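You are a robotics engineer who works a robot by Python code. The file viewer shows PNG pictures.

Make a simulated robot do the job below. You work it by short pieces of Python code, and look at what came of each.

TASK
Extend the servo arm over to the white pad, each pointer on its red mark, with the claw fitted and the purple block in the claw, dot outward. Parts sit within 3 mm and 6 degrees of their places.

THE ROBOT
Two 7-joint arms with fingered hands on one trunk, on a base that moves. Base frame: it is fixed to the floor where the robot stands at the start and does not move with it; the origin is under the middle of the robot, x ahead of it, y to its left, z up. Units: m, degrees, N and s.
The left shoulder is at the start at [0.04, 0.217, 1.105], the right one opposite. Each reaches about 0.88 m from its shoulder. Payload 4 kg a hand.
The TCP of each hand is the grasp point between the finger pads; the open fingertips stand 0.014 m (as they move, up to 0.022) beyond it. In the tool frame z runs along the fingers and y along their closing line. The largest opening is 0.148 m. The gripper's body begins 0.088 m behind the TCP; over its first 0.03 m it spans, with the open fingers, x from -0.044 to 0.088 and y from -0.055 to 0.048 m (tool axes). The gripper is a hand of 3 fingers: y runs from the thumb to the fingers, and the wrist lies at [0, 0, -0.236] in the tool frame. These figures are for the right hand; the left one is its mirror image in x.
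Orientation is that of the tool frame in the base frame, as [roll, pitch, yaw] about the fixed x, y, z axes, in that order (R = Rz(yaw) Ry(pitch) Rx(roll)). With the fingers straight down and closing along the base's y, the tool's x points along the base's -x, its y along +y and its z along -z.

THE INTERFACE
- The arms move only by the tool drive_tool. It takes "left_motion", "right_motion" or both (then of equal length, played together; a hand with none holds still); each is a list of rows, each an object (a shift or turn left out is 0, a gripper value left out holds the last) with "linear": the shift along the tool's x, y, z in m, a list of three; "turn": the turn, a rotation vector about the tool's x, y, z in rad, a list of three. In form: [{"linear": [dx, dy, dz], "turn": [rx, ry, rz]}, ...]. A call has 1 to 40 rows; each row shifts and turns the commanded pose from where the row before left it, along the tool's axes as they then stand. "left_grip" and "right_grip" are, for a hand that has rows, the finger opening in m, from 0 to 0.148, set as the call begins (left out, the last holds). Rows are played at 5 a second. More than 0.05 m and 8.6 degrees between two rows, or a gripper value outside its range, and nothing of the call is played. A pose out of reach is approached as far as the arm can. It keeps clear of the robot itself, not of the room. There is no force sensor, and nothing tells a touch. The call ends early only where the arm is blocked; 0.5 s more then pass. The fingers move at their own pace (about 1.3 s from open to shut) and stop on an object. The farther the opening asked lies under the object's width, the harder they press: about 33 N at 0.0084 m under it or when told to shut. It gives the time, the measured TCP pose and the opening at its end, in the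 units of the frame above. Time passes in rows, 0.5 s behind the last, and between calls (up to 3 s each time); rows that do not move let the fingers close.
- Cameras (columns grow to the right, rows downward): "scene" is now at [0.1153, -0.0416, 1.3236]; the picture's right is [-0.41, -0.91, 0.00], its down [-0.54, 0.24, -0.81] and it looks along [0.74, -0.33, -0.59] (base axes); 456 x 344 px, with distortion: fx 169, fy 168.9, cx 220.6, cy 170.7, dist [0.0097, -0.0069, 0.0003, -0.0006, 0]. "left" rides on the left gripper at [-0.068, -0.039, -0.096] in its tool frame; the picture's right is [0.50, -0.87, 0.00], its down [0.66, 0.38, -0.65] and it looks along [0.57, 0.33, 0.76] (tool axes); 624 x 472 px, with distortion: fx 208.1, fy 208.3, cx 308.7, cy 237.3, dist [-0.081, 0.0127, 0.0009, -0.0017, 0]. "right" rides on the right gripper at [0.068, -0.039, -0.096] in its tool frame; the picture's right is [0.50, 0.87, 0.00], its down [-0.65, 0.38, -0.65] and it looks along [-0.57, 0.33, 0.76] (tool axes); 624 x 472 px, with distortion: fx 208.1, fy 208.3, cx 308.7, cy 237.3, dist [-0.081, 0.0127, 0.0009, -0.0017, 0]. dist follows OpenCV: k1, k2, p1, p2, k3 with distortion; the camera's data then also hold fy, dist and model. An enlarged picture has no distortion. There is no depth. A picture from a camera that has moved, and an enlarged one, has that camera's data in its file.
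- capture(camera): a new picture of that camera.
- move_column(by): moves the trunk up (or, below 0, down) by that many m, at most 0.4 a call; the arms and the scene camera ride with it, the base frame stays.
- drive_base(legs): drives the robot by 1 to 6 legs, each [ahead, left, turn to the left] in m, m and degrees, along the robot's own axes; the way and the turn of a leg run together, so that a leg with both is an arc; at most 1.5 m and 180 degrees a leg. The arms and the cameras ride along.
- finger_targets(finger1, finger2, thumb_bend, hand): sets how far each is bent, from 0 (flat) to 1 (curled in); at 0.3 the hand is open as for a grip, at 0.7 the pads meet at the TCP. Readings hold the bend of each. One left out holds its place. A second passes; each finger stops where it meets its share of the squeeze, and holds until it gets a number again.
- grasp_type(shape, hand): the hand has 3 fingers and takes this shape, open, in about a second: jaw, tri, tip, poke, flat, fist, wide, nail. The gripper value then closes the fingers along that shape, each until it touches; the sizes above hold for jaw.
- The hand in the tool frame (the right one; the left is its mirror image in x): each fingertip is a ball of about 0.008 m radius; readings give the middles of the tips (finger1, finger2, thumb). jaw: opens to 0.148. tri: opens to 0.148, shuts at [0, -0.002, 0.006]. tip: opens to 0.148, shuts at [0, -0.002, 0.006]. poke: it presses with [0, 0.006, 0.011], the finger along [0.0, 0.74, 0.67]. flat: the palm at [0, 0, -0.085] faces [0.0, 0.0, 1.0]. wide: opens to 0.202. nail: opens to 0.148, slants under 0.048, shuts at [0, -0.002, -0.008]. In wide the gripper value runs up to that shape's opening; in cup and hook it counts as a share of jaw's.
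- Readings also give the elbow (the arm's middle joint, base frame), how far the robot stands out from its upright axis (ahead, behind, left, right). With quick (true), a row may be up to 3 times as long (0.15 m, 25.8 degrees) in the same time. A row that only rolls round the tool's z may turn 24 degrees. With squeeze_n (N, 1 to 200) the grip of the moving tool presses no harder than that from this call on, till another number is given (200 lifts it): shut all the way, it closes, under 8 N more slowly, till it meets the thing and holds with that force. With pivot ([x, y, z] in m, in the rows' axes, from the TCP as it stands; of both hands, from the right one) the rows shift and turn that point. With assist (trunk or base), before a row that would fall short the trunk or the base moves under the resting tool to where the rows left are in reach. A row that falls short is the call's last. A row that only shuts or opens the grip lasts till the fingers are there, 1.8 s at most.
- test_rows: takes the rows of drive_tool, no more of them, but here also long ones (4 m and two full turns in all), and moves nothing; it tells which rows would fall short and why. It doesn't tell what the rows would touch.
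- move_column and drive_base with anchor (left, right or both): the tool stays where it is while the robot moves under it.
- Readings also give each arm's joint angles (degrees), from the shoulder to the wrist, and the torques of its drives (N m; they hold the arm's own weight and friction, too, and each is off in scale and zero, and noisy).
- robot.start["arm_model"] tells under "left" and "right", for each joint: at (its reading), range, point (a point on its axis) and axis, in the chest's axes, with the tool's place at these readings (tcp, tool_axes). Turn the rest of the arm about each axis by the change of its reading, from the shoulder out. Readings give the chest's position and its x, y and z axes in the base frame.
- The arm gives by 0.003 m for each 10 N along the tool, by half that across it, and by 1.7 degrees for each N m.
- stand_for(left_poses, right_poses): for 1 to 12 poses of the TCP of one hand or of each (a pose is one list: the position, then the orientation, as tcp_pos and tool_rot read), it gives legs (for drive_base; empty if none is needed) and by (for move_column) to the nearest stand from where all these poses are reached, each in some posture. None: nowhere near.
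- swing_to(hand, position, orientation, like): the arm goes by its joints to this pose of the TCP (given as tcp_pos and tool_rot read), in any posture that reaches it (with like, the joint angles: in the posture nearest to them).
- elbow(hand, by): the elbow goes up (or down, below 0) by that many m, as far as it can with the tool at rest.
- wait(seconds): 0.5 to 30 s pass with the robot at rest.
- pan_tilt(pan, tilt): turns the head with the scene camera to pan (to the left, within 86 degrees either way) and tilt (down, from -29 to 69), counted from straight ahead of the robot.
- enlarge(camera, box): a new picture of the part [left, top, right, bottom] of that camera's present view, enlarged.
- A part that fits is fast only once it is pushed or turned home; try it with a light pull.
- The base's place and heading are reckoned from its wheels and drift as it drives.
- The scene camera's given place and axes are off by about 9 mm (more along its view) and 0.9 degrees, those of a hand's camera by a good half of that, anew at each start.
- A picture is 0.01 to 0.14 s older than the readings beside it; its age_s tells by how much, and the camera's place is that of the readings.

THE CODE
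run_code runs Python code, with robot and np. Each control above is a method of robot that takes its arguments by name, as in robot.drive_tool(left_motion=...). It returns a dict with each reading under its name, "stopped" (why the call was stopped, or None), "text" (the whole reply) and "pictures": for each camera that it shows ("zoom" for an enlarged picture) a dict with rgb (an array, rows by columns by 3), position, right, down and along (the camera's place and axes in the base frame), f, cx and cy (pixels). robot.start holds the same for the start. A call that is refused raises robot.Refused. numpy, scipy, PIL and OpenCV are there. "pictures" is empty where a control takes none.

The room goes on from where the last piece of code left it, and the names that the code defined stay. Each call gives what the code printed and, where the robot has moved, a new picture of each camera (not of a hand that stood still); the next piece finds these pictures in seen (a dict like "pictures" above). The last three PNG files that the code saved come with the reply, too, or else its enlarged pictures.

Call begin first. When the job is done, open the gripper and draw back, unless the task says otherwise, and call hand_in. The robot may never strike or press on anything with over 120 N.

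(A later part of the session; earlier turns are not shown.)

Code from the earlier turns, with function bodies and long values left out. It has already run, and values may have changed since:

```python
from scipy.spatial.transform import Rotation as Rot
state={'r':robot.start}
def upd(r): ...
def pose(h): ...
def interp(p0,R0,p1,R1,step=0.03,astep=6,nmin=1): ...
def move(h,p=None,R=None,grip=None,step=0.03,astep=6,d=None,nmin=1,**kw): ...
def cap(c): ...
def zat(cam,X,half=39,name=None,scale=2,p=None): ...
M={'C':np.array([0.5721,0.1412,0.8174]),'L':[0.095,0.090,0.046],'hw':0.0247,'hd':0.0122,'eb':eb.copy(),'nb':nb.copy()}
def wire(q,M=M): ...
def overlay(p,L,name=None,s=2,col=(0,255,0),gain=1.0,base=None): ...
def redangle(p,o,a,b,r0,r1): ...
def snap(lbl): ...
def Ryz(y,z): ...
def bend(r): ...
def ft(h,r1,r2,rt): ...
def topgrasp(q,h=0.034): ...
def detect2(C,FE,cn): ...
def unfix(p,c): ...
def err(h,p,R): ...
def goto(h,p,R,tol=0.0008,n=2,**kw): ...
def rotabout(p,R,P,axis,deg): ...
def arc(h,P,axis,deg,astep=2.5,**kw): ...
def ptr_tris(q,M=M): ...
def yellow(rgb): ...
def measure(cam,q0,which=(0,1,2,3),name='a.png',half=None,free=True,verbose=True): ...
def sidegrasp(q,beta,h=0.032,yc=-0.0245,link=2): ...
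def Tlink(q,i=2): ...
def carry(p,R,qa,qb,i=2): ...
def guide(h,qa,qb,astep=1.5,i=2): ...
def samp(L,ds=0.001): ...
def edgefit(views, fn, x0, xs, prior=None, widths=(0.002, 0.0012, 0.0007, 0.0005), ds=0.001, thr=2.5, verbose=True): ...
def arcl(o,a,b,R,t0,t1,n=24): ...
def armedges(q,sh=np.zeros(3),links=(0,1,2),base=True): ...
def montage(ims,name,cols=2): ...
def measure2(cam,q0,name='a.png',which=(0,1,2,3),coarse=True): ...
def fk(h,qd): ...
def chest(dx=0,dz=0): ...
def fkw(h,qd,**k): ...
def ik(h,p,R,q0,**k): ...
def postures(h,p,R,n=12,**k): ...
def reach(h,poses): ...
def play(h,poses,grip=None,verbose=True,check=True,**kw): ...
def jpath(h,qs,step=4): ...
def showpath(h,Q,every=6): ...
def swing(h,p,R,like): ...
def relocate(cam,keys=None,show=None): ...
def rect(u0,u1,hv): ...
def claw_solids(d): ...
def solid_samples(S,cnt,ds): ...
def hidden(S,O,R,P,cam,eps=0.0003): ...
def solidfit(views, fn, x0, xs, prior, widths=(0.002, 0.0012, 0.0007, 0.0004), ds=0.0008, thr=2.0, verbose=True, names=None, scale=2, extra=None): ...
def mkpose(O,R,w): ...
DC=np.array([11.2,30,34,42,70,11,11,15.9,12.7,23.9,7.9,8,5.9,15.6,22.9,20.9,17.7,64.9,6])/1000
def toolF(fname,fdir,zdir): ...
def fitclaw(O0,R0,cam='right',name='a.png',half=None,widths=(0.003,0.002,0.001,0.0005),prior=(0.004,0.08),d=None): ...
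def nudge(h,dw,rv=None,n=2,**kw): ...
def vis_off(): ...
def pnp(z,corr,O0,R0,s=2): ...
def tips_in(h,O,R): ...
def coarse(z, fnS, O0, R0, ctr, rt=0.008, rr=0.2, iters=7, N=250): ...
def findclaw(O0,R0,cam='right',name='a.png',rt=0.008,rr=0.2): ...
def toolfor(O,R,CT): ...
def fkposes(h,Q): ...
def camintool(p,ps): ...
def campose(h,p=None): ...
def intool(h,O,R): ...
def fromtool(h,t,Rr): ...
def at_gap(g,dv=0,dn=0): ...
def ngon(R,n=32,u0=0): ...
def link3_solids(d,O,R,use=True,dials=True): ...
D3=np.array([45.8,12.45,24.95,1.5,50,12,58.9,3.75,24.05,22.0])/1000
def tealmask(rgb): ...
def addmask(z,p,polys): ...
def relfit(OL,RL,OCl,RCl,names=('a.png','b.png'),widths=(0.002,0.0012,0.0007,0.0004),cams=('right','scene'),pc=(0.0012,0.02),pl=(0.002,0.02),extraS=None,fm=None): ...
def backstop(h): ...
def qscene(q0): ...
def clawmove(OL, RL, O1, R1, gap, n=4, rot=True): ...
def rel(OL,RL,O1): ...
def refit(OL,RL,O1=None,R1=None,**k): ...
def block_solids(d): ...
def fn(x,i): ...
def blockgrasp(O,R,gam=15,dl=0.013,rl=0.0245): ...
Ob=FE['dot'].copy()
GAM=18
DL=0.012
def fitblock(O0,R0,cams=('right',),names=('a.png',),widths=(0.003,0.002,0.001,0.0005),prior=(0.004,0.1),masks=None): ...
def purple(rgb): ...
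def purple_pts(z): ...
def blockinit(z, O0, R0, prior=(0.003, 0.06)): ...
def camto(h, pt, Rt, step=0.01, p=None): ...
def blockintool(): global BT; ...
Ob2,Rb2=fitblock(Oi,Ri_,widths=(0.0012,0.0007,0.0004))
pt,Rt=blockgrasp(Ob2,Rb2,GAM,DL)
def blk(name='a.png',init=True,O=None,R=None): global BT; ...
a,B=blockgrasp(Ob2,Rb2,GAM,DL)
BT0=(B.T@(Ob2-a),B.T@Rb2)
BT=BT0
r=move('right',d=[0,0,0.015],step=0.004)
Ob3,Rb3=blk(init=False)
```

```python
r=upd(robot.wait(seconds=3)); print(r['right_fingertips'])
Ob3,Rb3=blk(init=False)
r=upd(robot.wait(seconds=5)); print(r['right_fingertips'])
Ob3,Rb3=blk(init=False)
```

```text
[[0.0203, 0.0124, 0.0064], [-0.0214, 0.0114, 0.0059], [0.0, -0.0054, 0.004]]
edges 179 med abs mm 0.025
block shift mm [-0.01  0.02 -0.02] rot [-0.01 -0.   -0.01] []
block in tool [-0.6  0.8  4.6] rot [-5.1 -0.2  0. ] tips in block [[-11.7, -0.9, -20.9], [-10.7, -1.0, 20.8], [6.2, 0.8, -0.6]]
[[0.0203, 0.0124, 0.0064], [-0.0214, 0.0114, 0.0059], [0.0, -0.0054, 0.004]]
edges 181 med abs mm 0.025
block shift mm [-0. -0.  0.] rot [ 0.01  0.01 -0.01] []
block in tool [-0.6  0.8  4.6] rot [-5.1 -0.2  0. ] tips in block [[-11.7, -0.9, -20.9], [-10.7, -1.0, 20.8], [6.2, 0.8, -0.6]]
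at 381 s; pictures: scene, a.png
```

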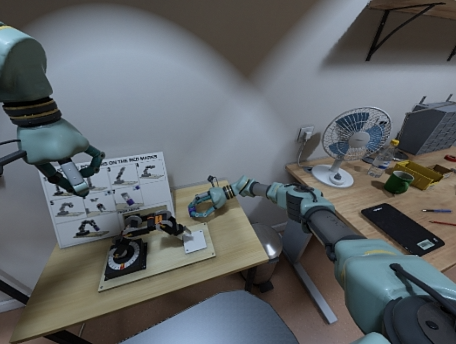

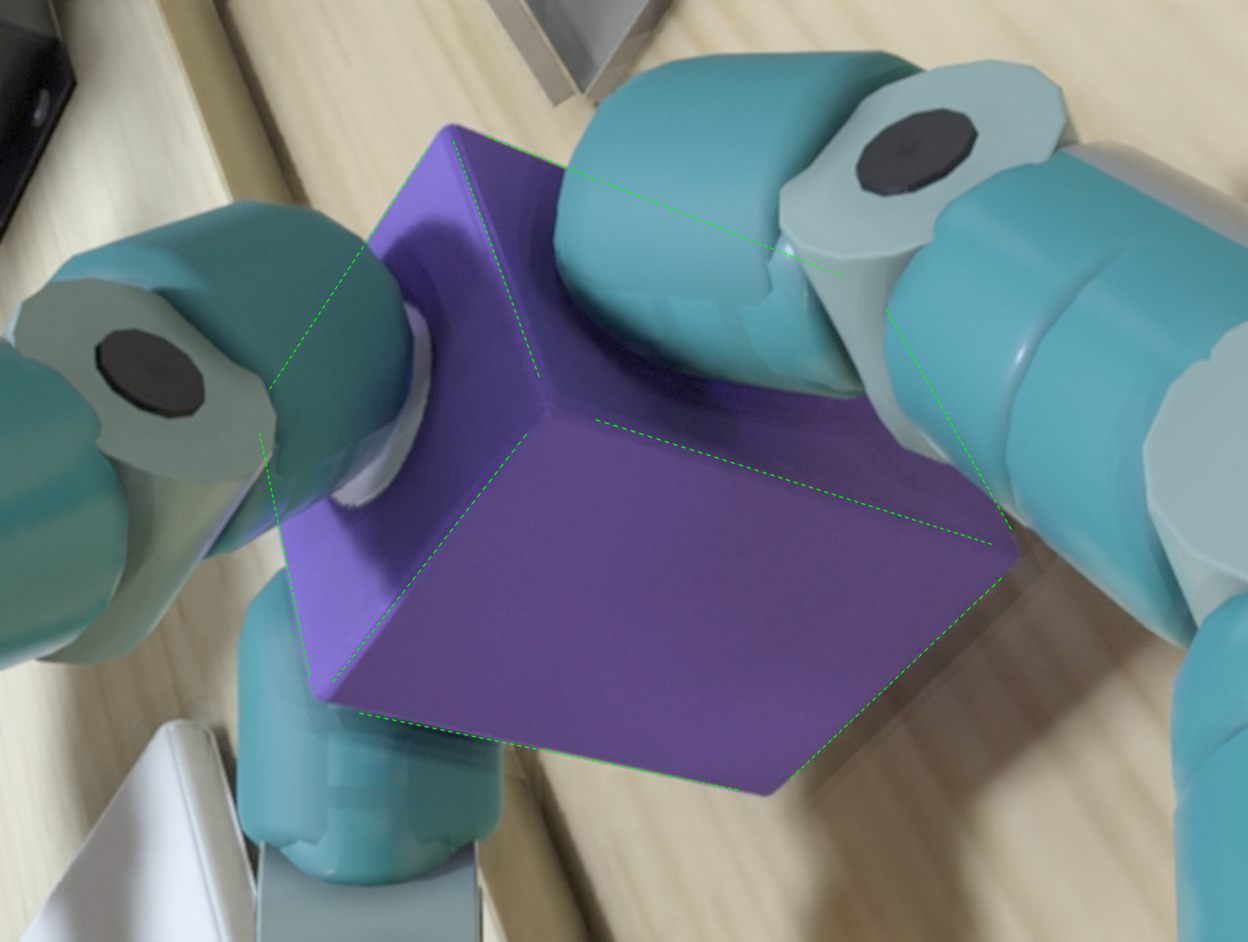

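```python
r=move('right',d=[-0.005,-0.03,0.06],step=0.012)
r=move('right',[0.61,-0.19,0.88],step=0.015); print(r['right_joint angles'],r["right joints allow a turn about the tool's z of"])
p0,R0=pose('right'); q=np.array(r['right_joint angles'])
for sg in (1,-1):
    qq=q.copy()
    for a in (60,120,180):
        qq,e,m=ik('right',p0,R0@Rot.from_rotvec([0,0,np.radians(sg*a)]).as_matrix(),qq); print(sg*a,np.round(qq),round(e,2),round(m))
```

```text
right t 382.4 stopped None pos [0.6681, -0.1527, 0.8405] rot [-107.3, -0.1, -9.0] w 0.0118
right t 384.1 stopped None pos [0.61, -0.1903, 0.8792] rot [-107.2, -0.1, -9.0] w 0.0119
[70.9, 54.7, -88.0, 78.7, -35.6, 62.6, -114.1] [320.0, -70.0]
60 [  78.   54. -101.   77.  -25.   62.  -61.] 0.0 46
120 [  87.   52. -117.   77.  -12.   61.  -10.] 0.0 30
180 [  94.   49. -130.   77.   -1.   63.   41.] 0.0 17
-60 [  63.   53.  -74.   77.  -47.   66. -168.] 0.0 4
-120 [  45.   56.  -47.  102.  -90.   50. -172.] 22.61 0
-180 [  91.   50. -123.   77. -153.  -62. -101.] 0.0 11
at 384 s; pictures: scene, right
```

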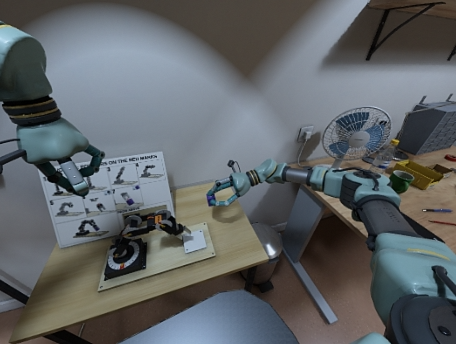

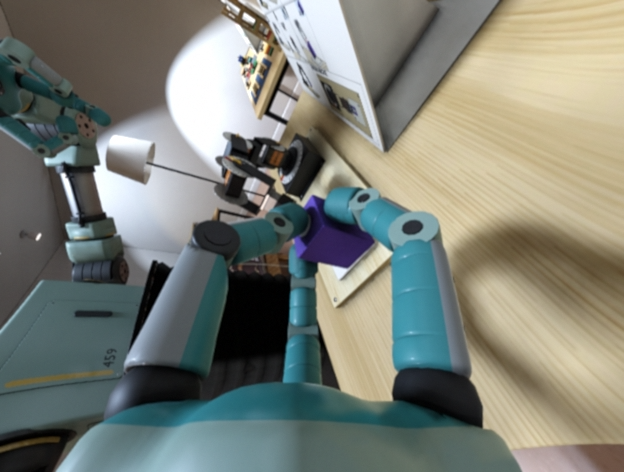

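```python
p0,R0=pose('right')
P=[(p0,R0@Rot.from_rotvec([0,0,np.radians(a)]).as_matrix()) for a in np.arange(6,181,6)]
r=play('right',P); print(r['right_joint angles'],r['right_elbow'],r['right_fingertips'])
Ob3,Rb3=blk(init=False)
```

```text
right t 390.8 stopped None pos [0.6106, -0.1904, 0.8791] rot [107.3, 0.1, 171.0] w 0.0118
[93.2, 50.5, -127.0, 78.8, -3.4, 61.3, 44.1] [0.3478, -0.4826, 1.1023] [[0.0203, 0.0103, 0.0056], [-0.0212, 0.0108, 0.0056], [0.0, -0.0054, 0.004]]
edges 222 med abs mm 0.035
block shift mm [ 0.09 -0.16  0.14] rot [ 0.02  0.5  -1.87] []
block in tool [-0.2  0.9  4.4] rot [-5.1 -1.9  1. ] tips in block [[-8.9, -1.5, -20.7], [-10.5, -0.5, 20.8], [6.2, 1.1, -0.1]]
at 391 s; pictures: scene, right, a.png
```

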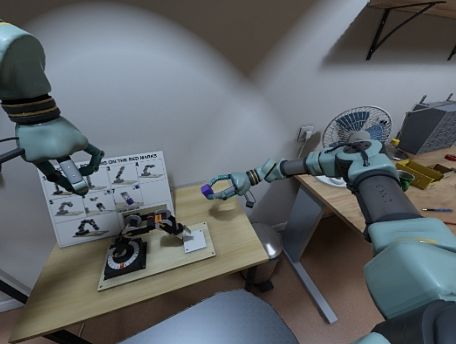

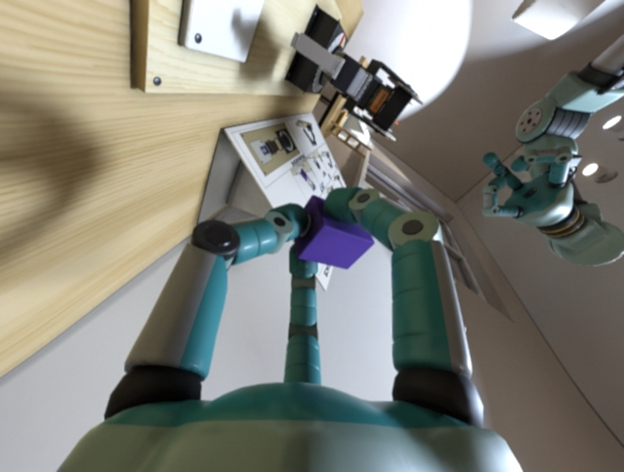

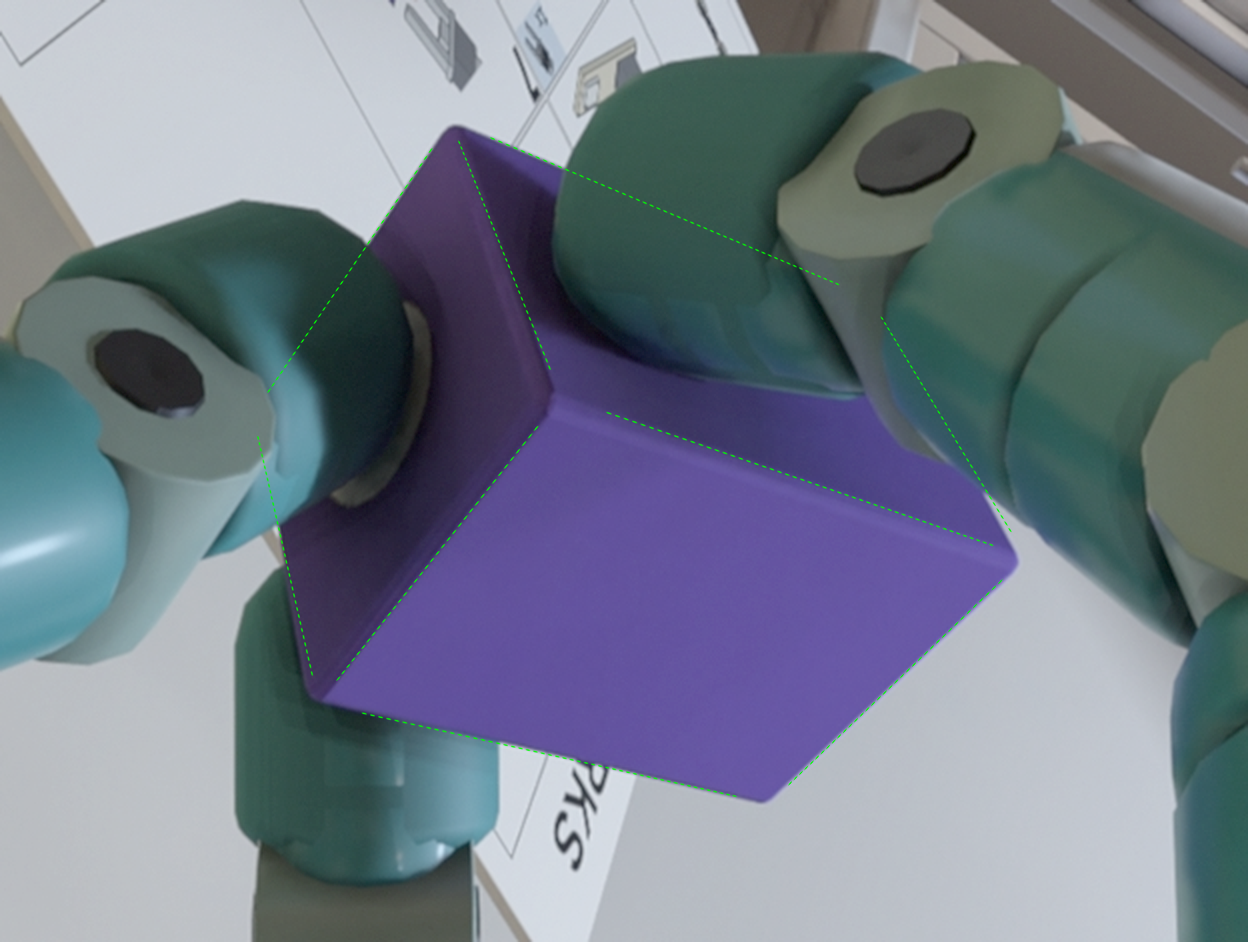

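```python
BTa=(np.array([-0.0005,0.0008,0.0045]),Rot.from_rotvec(np.radians([-5.1,-0.6,0.2])).as_matrix()@BT0[1]); BT=BTa
QI=np.array([0,35,47,58.5]); oi,Ri=Tlink(QI)
pi_,Rii=toolfor(oi+Ri[:,0]*0.166,Ri,BT); print(pi_,Rii)
r=move('right',pi_+M['eb']*0.10+[0,0,0.06],Rii,step=0.015,astep=4); print(r['right_joint angles'],r['right_elbow'])
qn,sh=measure2('scene',[-0.5,39,51.3,60],'a.png',coarse=False)
```

```text
[ 0.5437 -0.1126  0.781 ] [[-0.9955  0.0432  0.0839]
 [ 0.0944  0.4457  0.8902]
 [ 0.0011  0.8942 -0.4478]]
right t 392.7 stopped None pos [0.5343, -0.2122, 0.8416] rot [116.7, -0.1, 174.6] w 0.0118
[96.5, 59.6, -129.0, 93.8, -18.2, 52.3, 54.4] [0.3004, -0.5213, 1.1041]
edges 655 of 848 med abs mm 0.177
scene q [-0.8 38.3 51.4 62.2] shift [-0.3 -0.6  1.9] [0, 1, 2, 3]
at 393 s; pictures: scene, right, a.png
```

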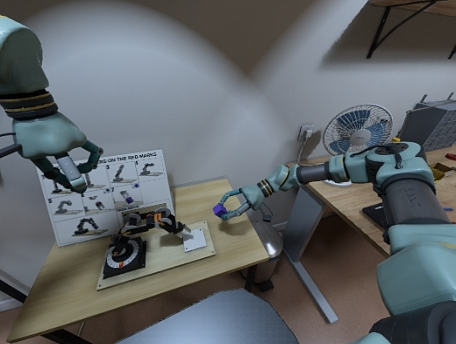

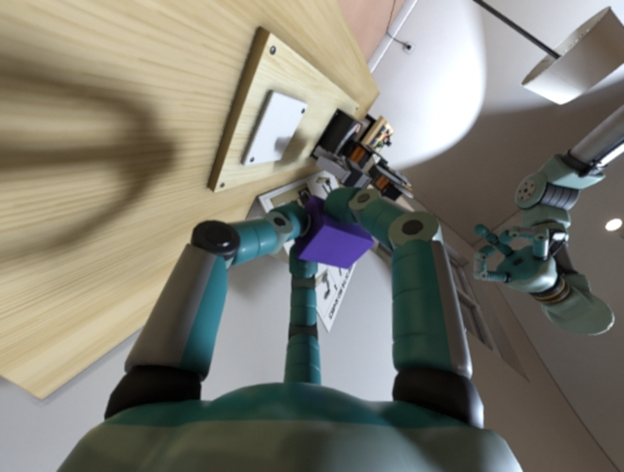

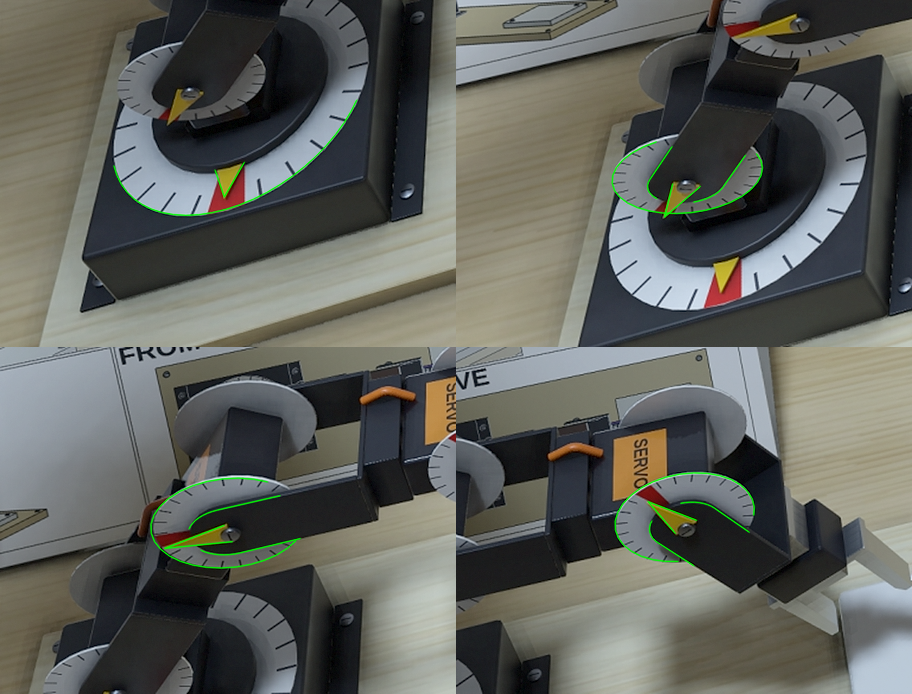

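```python
r=upd(robot.elbow(hand='right',by=-0.08)); print(r['right_joint angles'],r['right_tcp_pos'])
qc=np.array([-0.7,38.9,51.4,61.0])
r=upd(robot.grasp_type(shape='jaw',hand='left'))
ft('left',0.032,0.032,0.070)
pl,Rl=sidegrasp(qc,120,0.029,-0.021); print(pl)
P=interp(*pose('left'),pl-Rl[:,2]*0.10+[0,0,0.03],Rl,0.02,5)
q=np.array(state['r']['left_joint angles']); Q=[]
for p_,R_ in P:
    q,e,m=ik('left',p_,R_,q); Q.append(q)
showpath('left',Q,3)
try: reach('left',P); print('ok')
except Exception as e: print(e)
```

```text
[68.0, 64.1, -86.0, 94.2, -49.3, 59.4, 76.0] [0.5343, -0.2112, 0.8404]
left [0.55, 0.55, 0.38] [[-0.0305, 0.0181, 0.0076], [0.0297, 0.017, 0.0058], [-0.0002, -0.0711, 0.0064]]
[ 0.5305 -0.0235  0.8706]
[ 110.   24.  -80.   88. -126.  142.   93.] tcp [0.53 0.11 1.08] cam [0.47 0.16 1.18] wrist [0.53 0.1  1.31] elb [0.41 0.34 1.22]
[ 111.   17.  -86.   84. -124.  141.   80.] tcp [0.53 0.08 1.06] cam [0.49 0.13 1.17] wrist [0.54 0.05 1.3 ] elb [0.42 0.3  1.23]
[ 112.   10.  -91.   79. -123.  140.   67.] tcp [0.53 0.05 1.05] cam [0.51 0.1  1.16] wrist [0.55 0.   1.28] elb [0.43 0.25 1.24]
[ 113.    2.  -97.   74. -121.  140.   54.] tcp [0.53 0.02 1.03] cam [0.53 0.06 1.15] wrist [ 0.55 -0.05  1.26] elb [0.43 0.2  1.24]
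[ 114.   -6. -102.   69. -120.  139.   40.] tcp [ 0.53 -0.01  1.02] cam [0.54 0.02 1.13] wrist [ 0.54 -0.1   1.23] elb [0.42 0.15 1.24]
[ 115.  -14. -107.   63. -119.  138.   26.] tcp [ 0.53 -0.04  1.  ] cam [ 0.56 -0.02  1.12] wrist [ 0.53 -0.15  1.21] elb [0.41 0.1  1.23]
[ 114.  -22. -112.   57. -119.  137.   11.] tcp [ 0.52 -0.08  0.99] cam [ 0.56 -0.07  1.1 ] wrist [ 0.51 -0.2   1.19] elb [0.4  0.06 1.22]
[ 114.  -22. -112.   57. -119.  137.   11.] tcp [ 0.52 -0.08  0.99] cam [ 0.56 -0.07  1.1 ] wrist [ 0.51 -0.2   1.19] elb [0.4  0.06 1.22]
ok
at 397 s; pictures: scene, left
```

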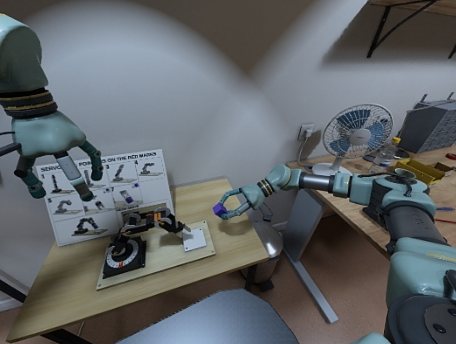

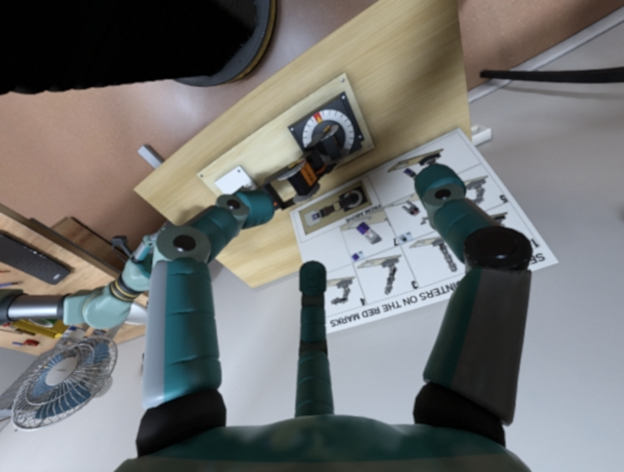

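```python
r=move('left',[0.527,-0.03,0.99],Rl,step=0.02,astep=5); print(r['left_joint angles'])
r=move('left',pl-Rl[:,2]*0.045,Rl,step=0.015); print(r['left_joint angles'])
o,R3=Tlink(qc); print(tips_in('left',o,R3))
def fitlink(O0,R0,cams=('left',),names=('a.png',),widths=(0.003,0.002,0.001,0.0005),prior=(0.003,0.03),half=0.075):
    X=O0+R0[:,0]*0.055; V=[]
    for c in cams:
        p=cap(c); dd=(X-p['position'])@p['along']; V.append(zat(c,X,max(28 if c=='scene' else 39,p['f']*half/dd),p=p))
    def fn(x,i):
        a,Ra=mkpose(X,R0,x[:6]); a=a-Ra[:,0]*0.055; sh=0 if i==0 else x[3+3*i:6+3*i]
        return link3_solids(D3,a+sh,Ra)+[(claw_solids(DC),a+sh+Ra[:,0]*0.05,Ra,True)]
    nv=len(V)-1
    x=solidfit(V,fn,np.zeros(6+3*nv),[.001]*3+[.01]*3+[.001]*3*nv,[prior[0]]*3+[prior[1]]*3+[0.002]*3*nv,widths=widths,names=list(names),ds=0.001)
    print('link shift mm',np.round(x[:3]*1000,2),'rot',np.round(np.degrees(x[3:6]),2),np.round(x[6:]*1000,1))
    a,Ra=mkpose(X,R0,x[:6]); return a-Ra[:,0]*0.055,Ra
OL,RL=fitlink(o,R3,cams=('left','scene'),names=('a.png','b.png'))
print(campose('left')[0]-pose('left')[0])
```

```text
left t 401.2 stopped None pos [0.5287, -0.0304, 0.9904] rot [-179.6, 31.6, -96.8] w 0.0795
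[115.3, -12.5, -109.9, 71.6, -118.4, 132.8, 19.6]
left t 403.6 stopped None pos [0.5265, -0.0444, 0.9083] rot [179.6, 31.3, -96.7] w 0.0795
[104.7, -15.0, -110.5, 70.0, -123.0, 128.9, 26.3]
[[-19.4 -21.3 -40. ]
 [ 32.2 -52.1 -39.2]
 [  6.2 -36.3  49.6]]
edges 1956 med abs mm 0.242
link shift mm [ 1.77 -2.28 -3.36] rot [-0.13 -0.18  0.4 ] [0.2 2.5 3.4]
[ 0.0012 -0.0026 -0.0002]
at 404 s; pictures: scene, left, a.png, b.png
```

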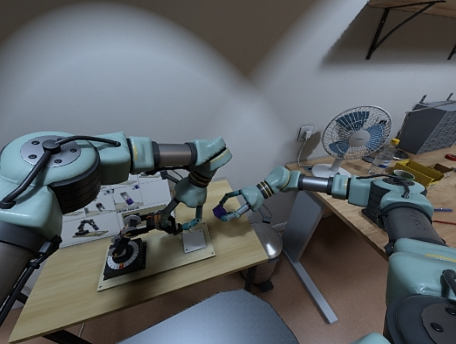

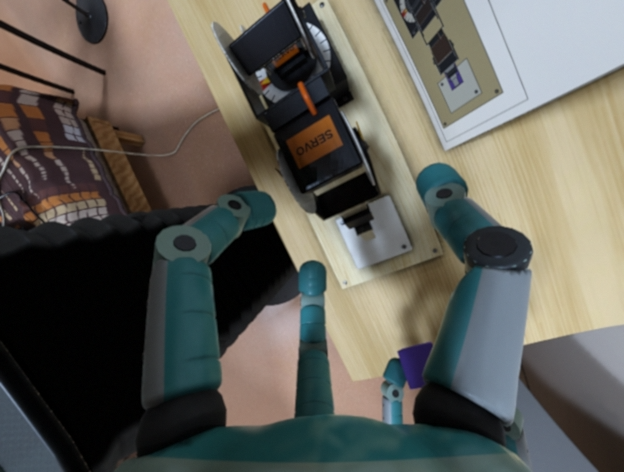

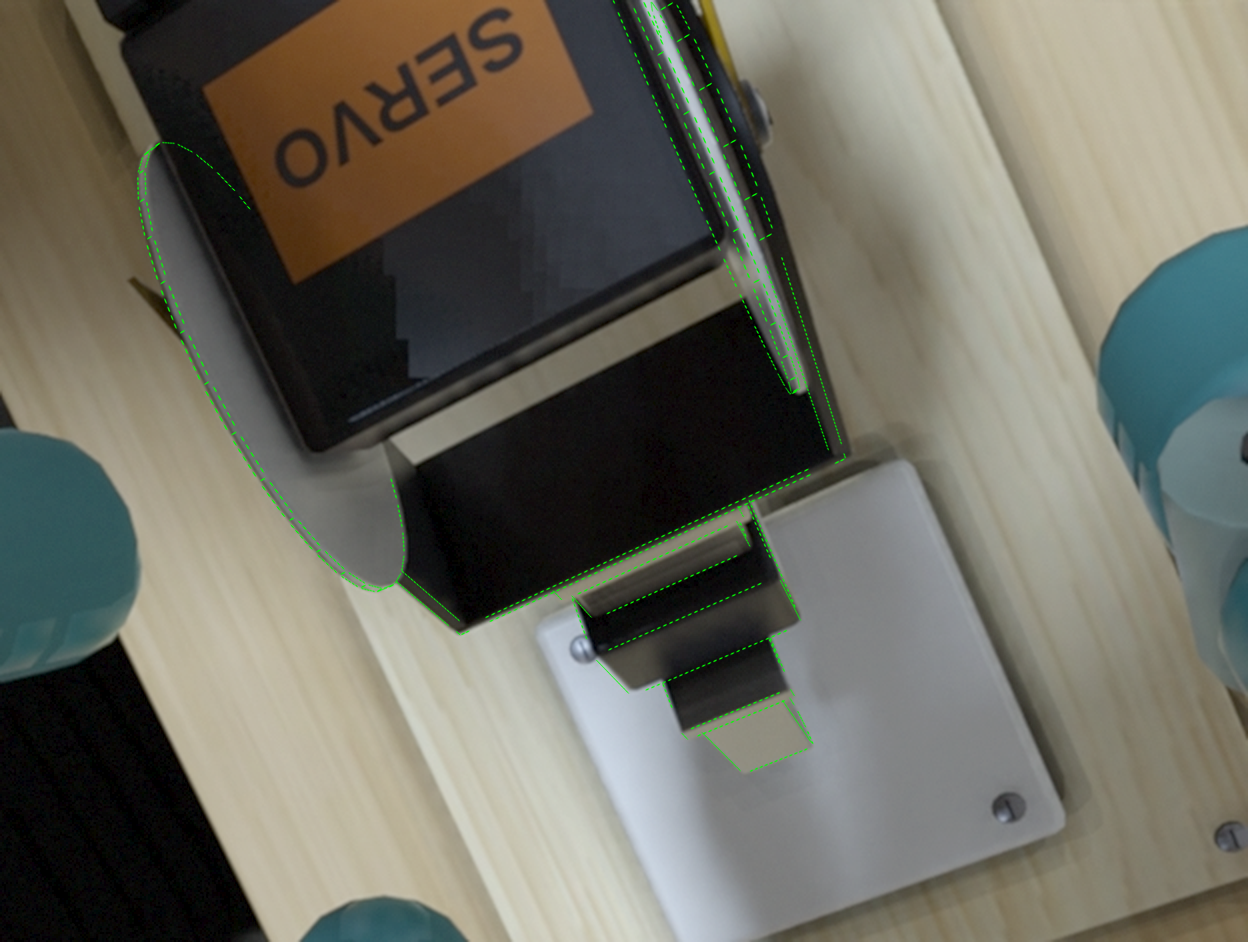

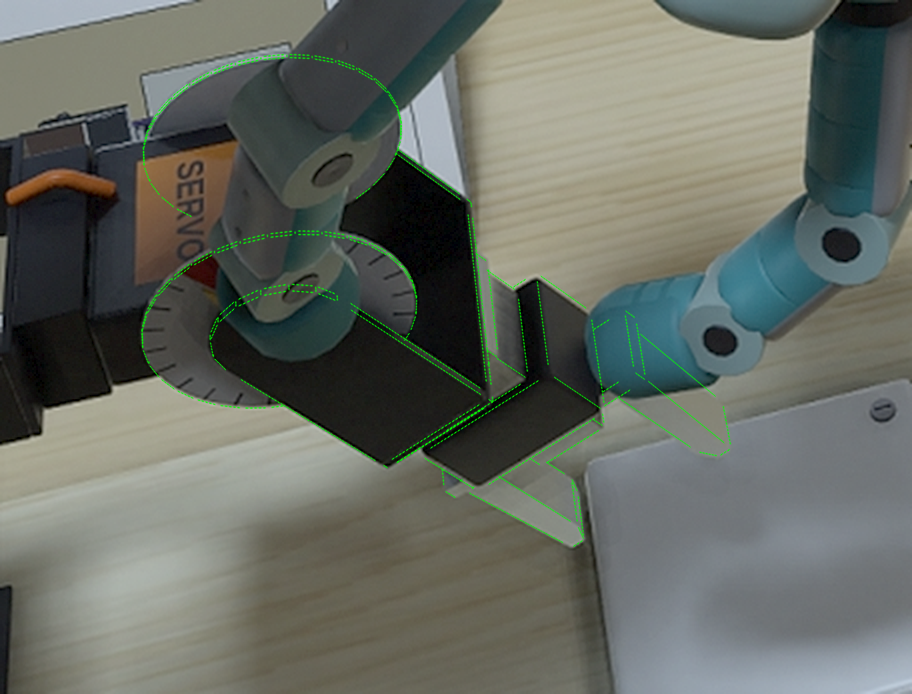

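```python
def sidegraspO(o,R3,beta=120,h=0.029,yc=-0.021):
    u,v,n=R3.T; b=np.radians(beta); R=Ryz(-n,-(u*np.cos(b)-v*np.sin(b)))
    return o+u*h-R@np.array([0,yc,0.006]),R
pt,Rt=sidegraspO(OL,RL); print(np.round((pt-campose('left')[0])*1000,1))
camto('left',pt,Rt,step=0.01)
OL,RL=fitlink(OL,RL,cams=('left',),names=('a.png',),widths=(0.002,0.001,0.0005))
def tipsrel(h,O,R):
    p,Rt=campose(h); return np.round((p+np.array(state['r'][h+'_fingertips'])@Rt.T-O)@R*1000,1)
print(tipsrel('left',OL,RL)); pt,Rt=sidegraspO(OL,RL); print(np.round((pt-campose('left')[0])*1000,1))
z=zat('scene',OL+RL[:,0]*0.04,30,name='b.png')
```

```text
[  4.3  21.2 -40.9]
left t 405.0 stopped None pos [0.5313, -0.0246, 0.8681] rot [-179.9, 31.1, -96.3] w 0.0795
edges 535 med abs mm 0.152
link shift mm [-1.93  0.81  0.96] rot [1.1  1.55 0.03] []
[[  4.2  15.9 -39.9]
 [ 55.2 -15.7 -38.4]
 [ 27.1  -1.3  49.9]]
[ 1.3 -0.  -0.3]
at 405 s; pictures: scene, left, a.png, b.png
```

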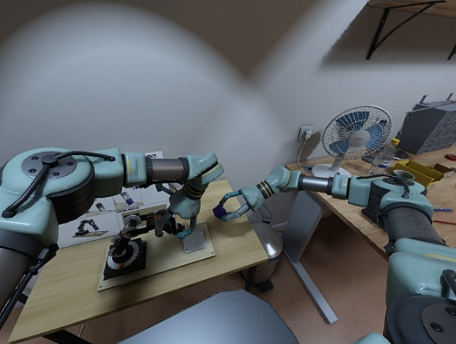

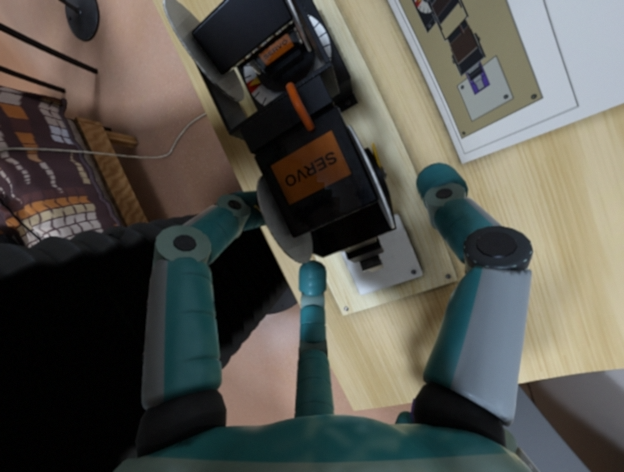

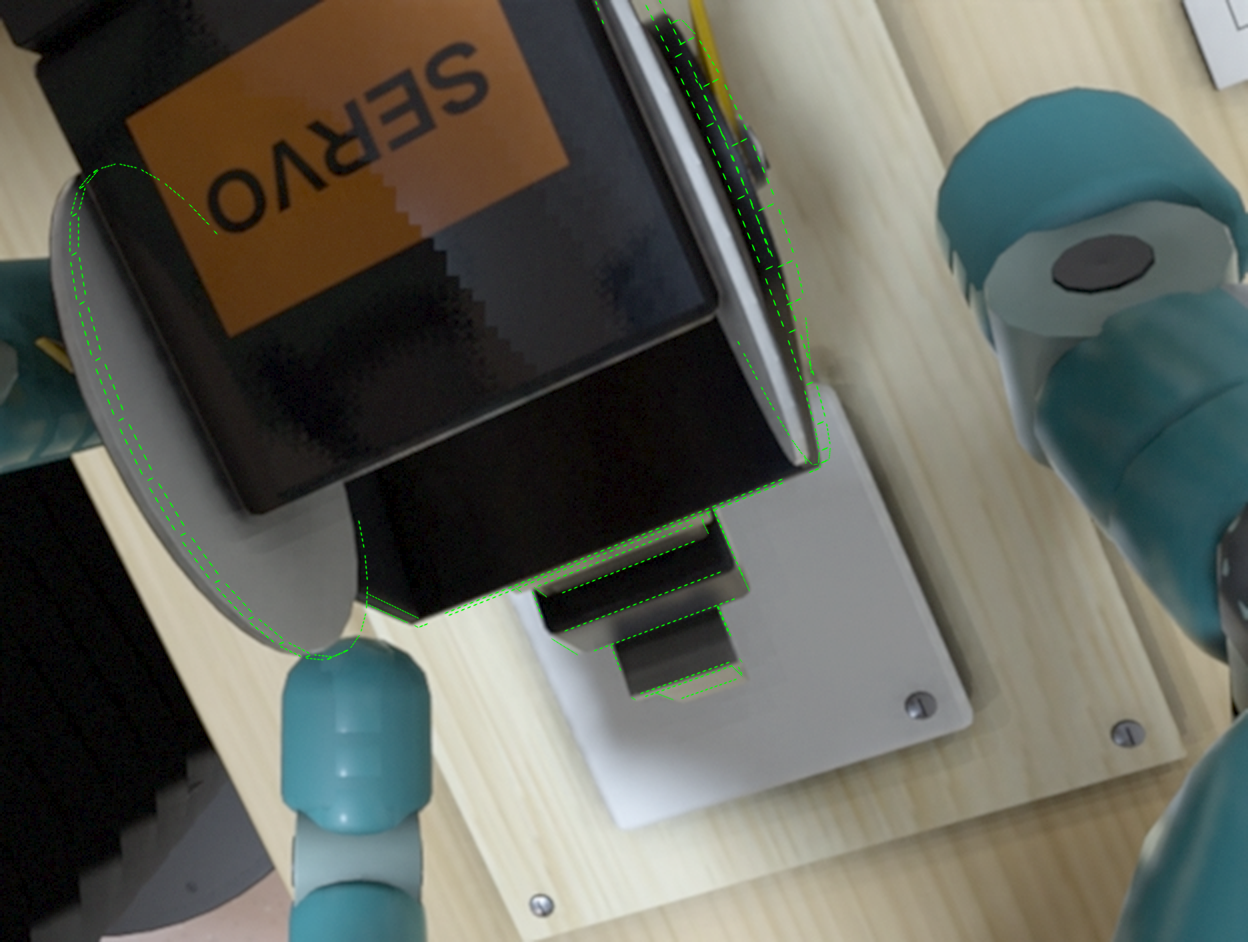

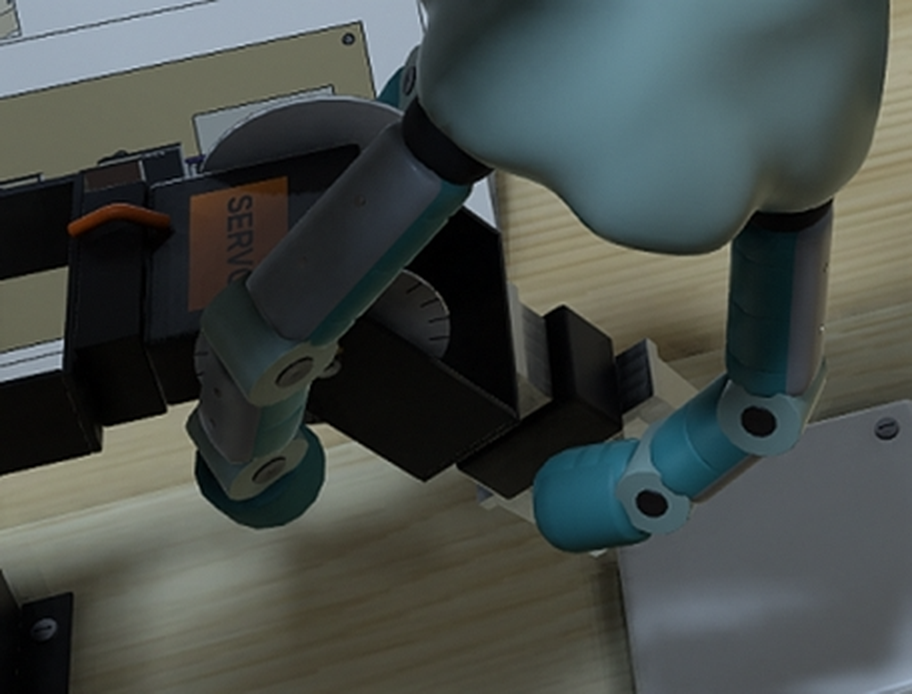

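```python
ft('left',0.024,0.024,0.058)
ft('left',0.012,0.012,0.044)
z=zat('scene',OL+RL[:,0]*0.04,30,name='b.png')
qn,_=qscene(qc)
QI=np.array([-0.7,35,47,58.5])
guide('left',qc,QI)
qn,_=measure2('scene',QI,'c.png',coarse=False)
o,R3=Tlink(QI); OL,RL=fitlink(o,R3,cams=('scene','left'),names=('a.png',None))
```

```text
left [0.61, 0.61, 0.44] [[-0.0206, 0.0117, 0.006], [0.0222, 0.0115, 0.0062], [-0.0006, -0.0576, 0.0059]]
left [0.67, 0.66, 0.46] [[-0.0094, 0.0077, 0.0069], [0.0119, 0.0091, 0.0077], [0.0002, -0.0526, 0.0062]]
edges 603 of 848 med abs mm 0.127
scene q [-0.6 38.4 51.9 60.7] shift [ 0.3 -0.4  1.3] [0, 1, 2, 3]
left t 409.0 None err [ 0.2  0.4 -2.7] [-0.1 -0.1 -0.3] [[-0.0099, 0.0074, 0.006], [0.0116, 0.0091, 0.0078], [0.0002, -0.0526, 0.0062]]
edges 495 of 848 med abs mm 0.172
scene q [-0.8 35.4 47.2 55.2] shift [-0.4 -1.   2. ] [0, 1, 2, 3]
edges 1310 med abs mm 0.193
link shift mm [ 2.47 -0.95 -1.6 ] rot [ 2.69 -1.01  0.8 ] [-0.4  0.5  0.3]
at 409 s; pictures: scene, left, b.png, c.png, a.png
```

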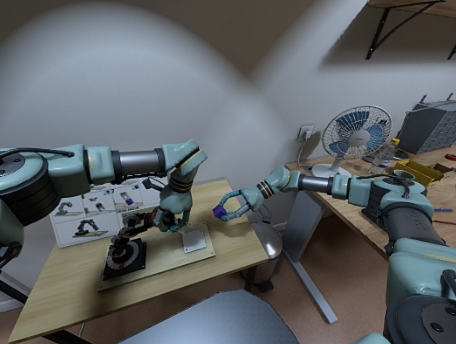

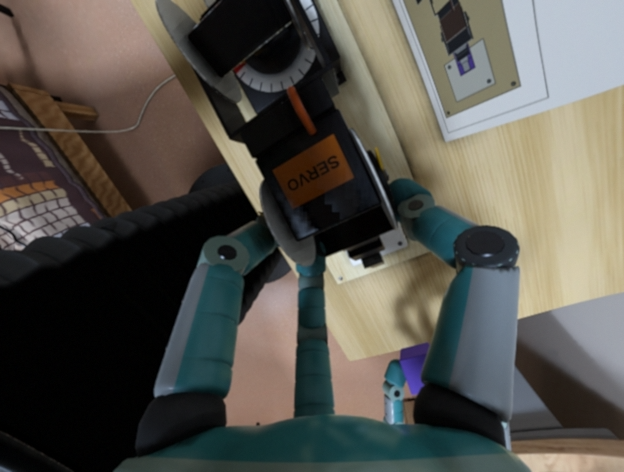

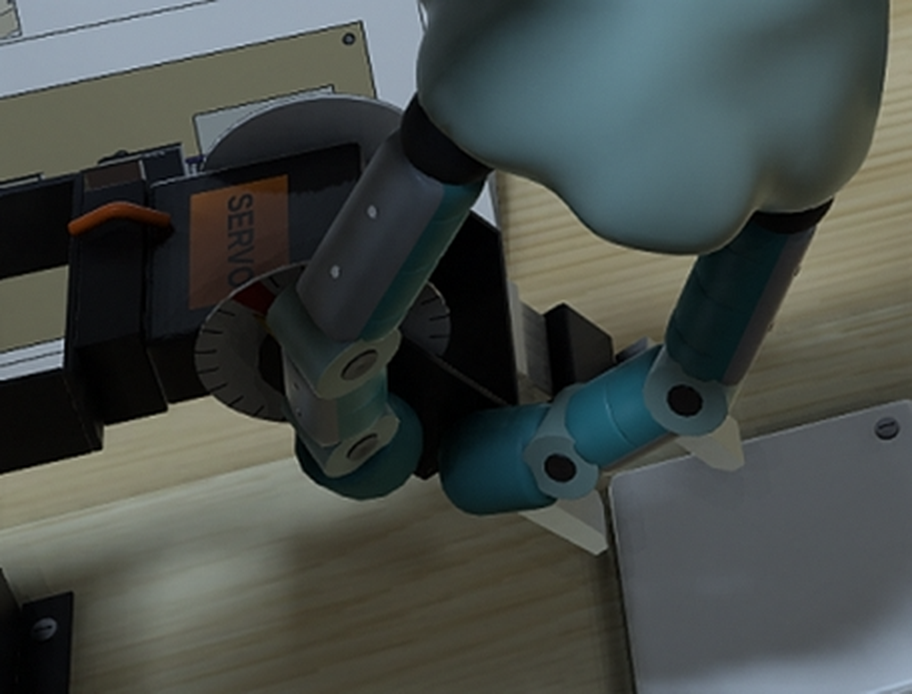

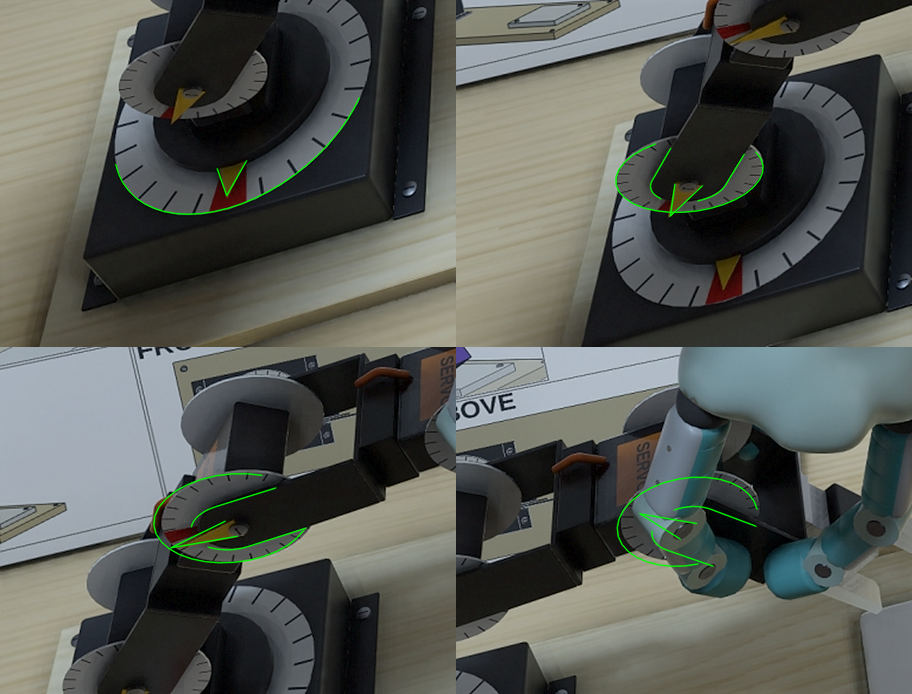

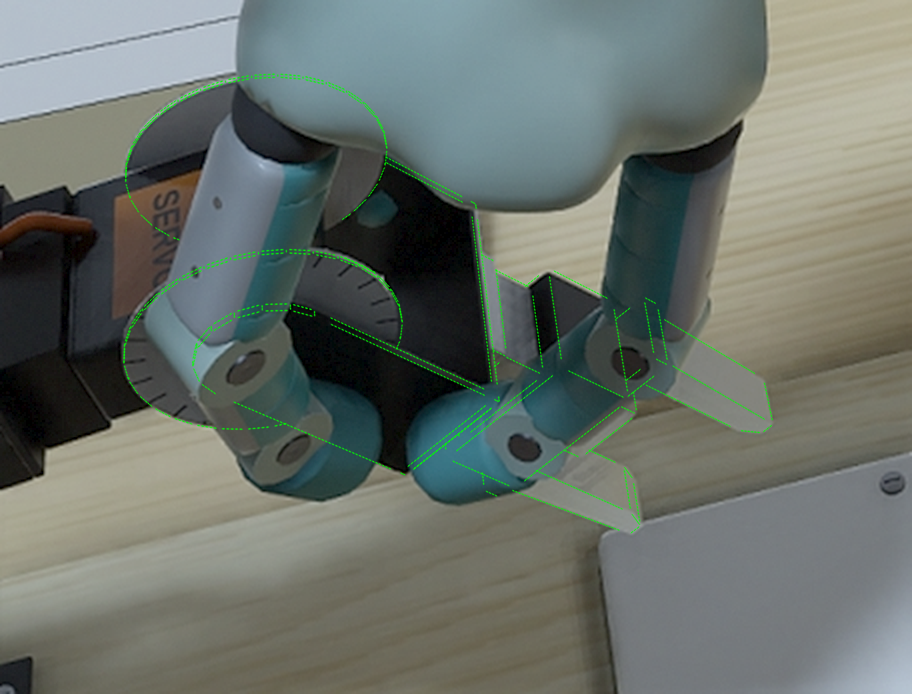

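```python
def lows(p,R):
    pts={'tip':(np.array([0,-0.0054,0.004]),0.011),'dip':(np.array([0,-0.023,-0.014]),0.010),'pip':(np.array([0,-0.043,-0.044]),0.010),'body':(np.array([0,-0.055,-0.09]),0.0),'cam':(np.array([0.075,-0.05,-0.105]),0.02)}
    return {k:(round(float((p+R@v)[2]-r),4), round(float((p+R@v-M['C'])@M['eb']),3)) for k,(v,r) in pts.items()}
print(np.degrees(np.arccos(RL[2,0])),OL,RL)
o,R3=Tlink([-0.7,35.8,47.2,58.5]); print(o)
pi_,Rii=toolfor(o+R3[:,0]*0.170,R3,BT); print(pi_,lows(pi_,Rii))
r=move('right',pi_+M['eb']*0.045+[0,0,0.02],Rii,step=0.012,astep=4); print(r['right_joint angles'],r['right_elbow'])
z=zat('scene',o+R3[:,0]*0.13,34,name='b.png')
z=zat('right',o+R3[:,0]*0.11,95,name='a.png')
```

```text
143.282514644018 [ 0.5553 -0.006   0.9078] [[-0.0523  0.0905  0.9945]
 [-0.5956  0.7966 -0.1039]
 [-0.8016 -0.5977  0.0122]]
[ 0.5539 -0.0043  0.9054]
[ 0.5405 -0.1138  0.7736] {'tip': (0.756, 0.254), 'dip': (0.7489, 0.278), 'pip': (0.7438, 0.313), 'body': (0.7629, 0.36), 'cam': (0.7539, 0.371)}
right t 410.6 stopped None pos [0.5346, -0.1579, 0.7921] rot [115.5, 0.1, 173.8] w 0.0116
[60.4, 57.5, -85.4, 94.1, -48.0, 48.3, 76.7] [0.2856, -0.5085, 0.9993]
at 411 s; pictures: scene, right, b.png, a.png
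```

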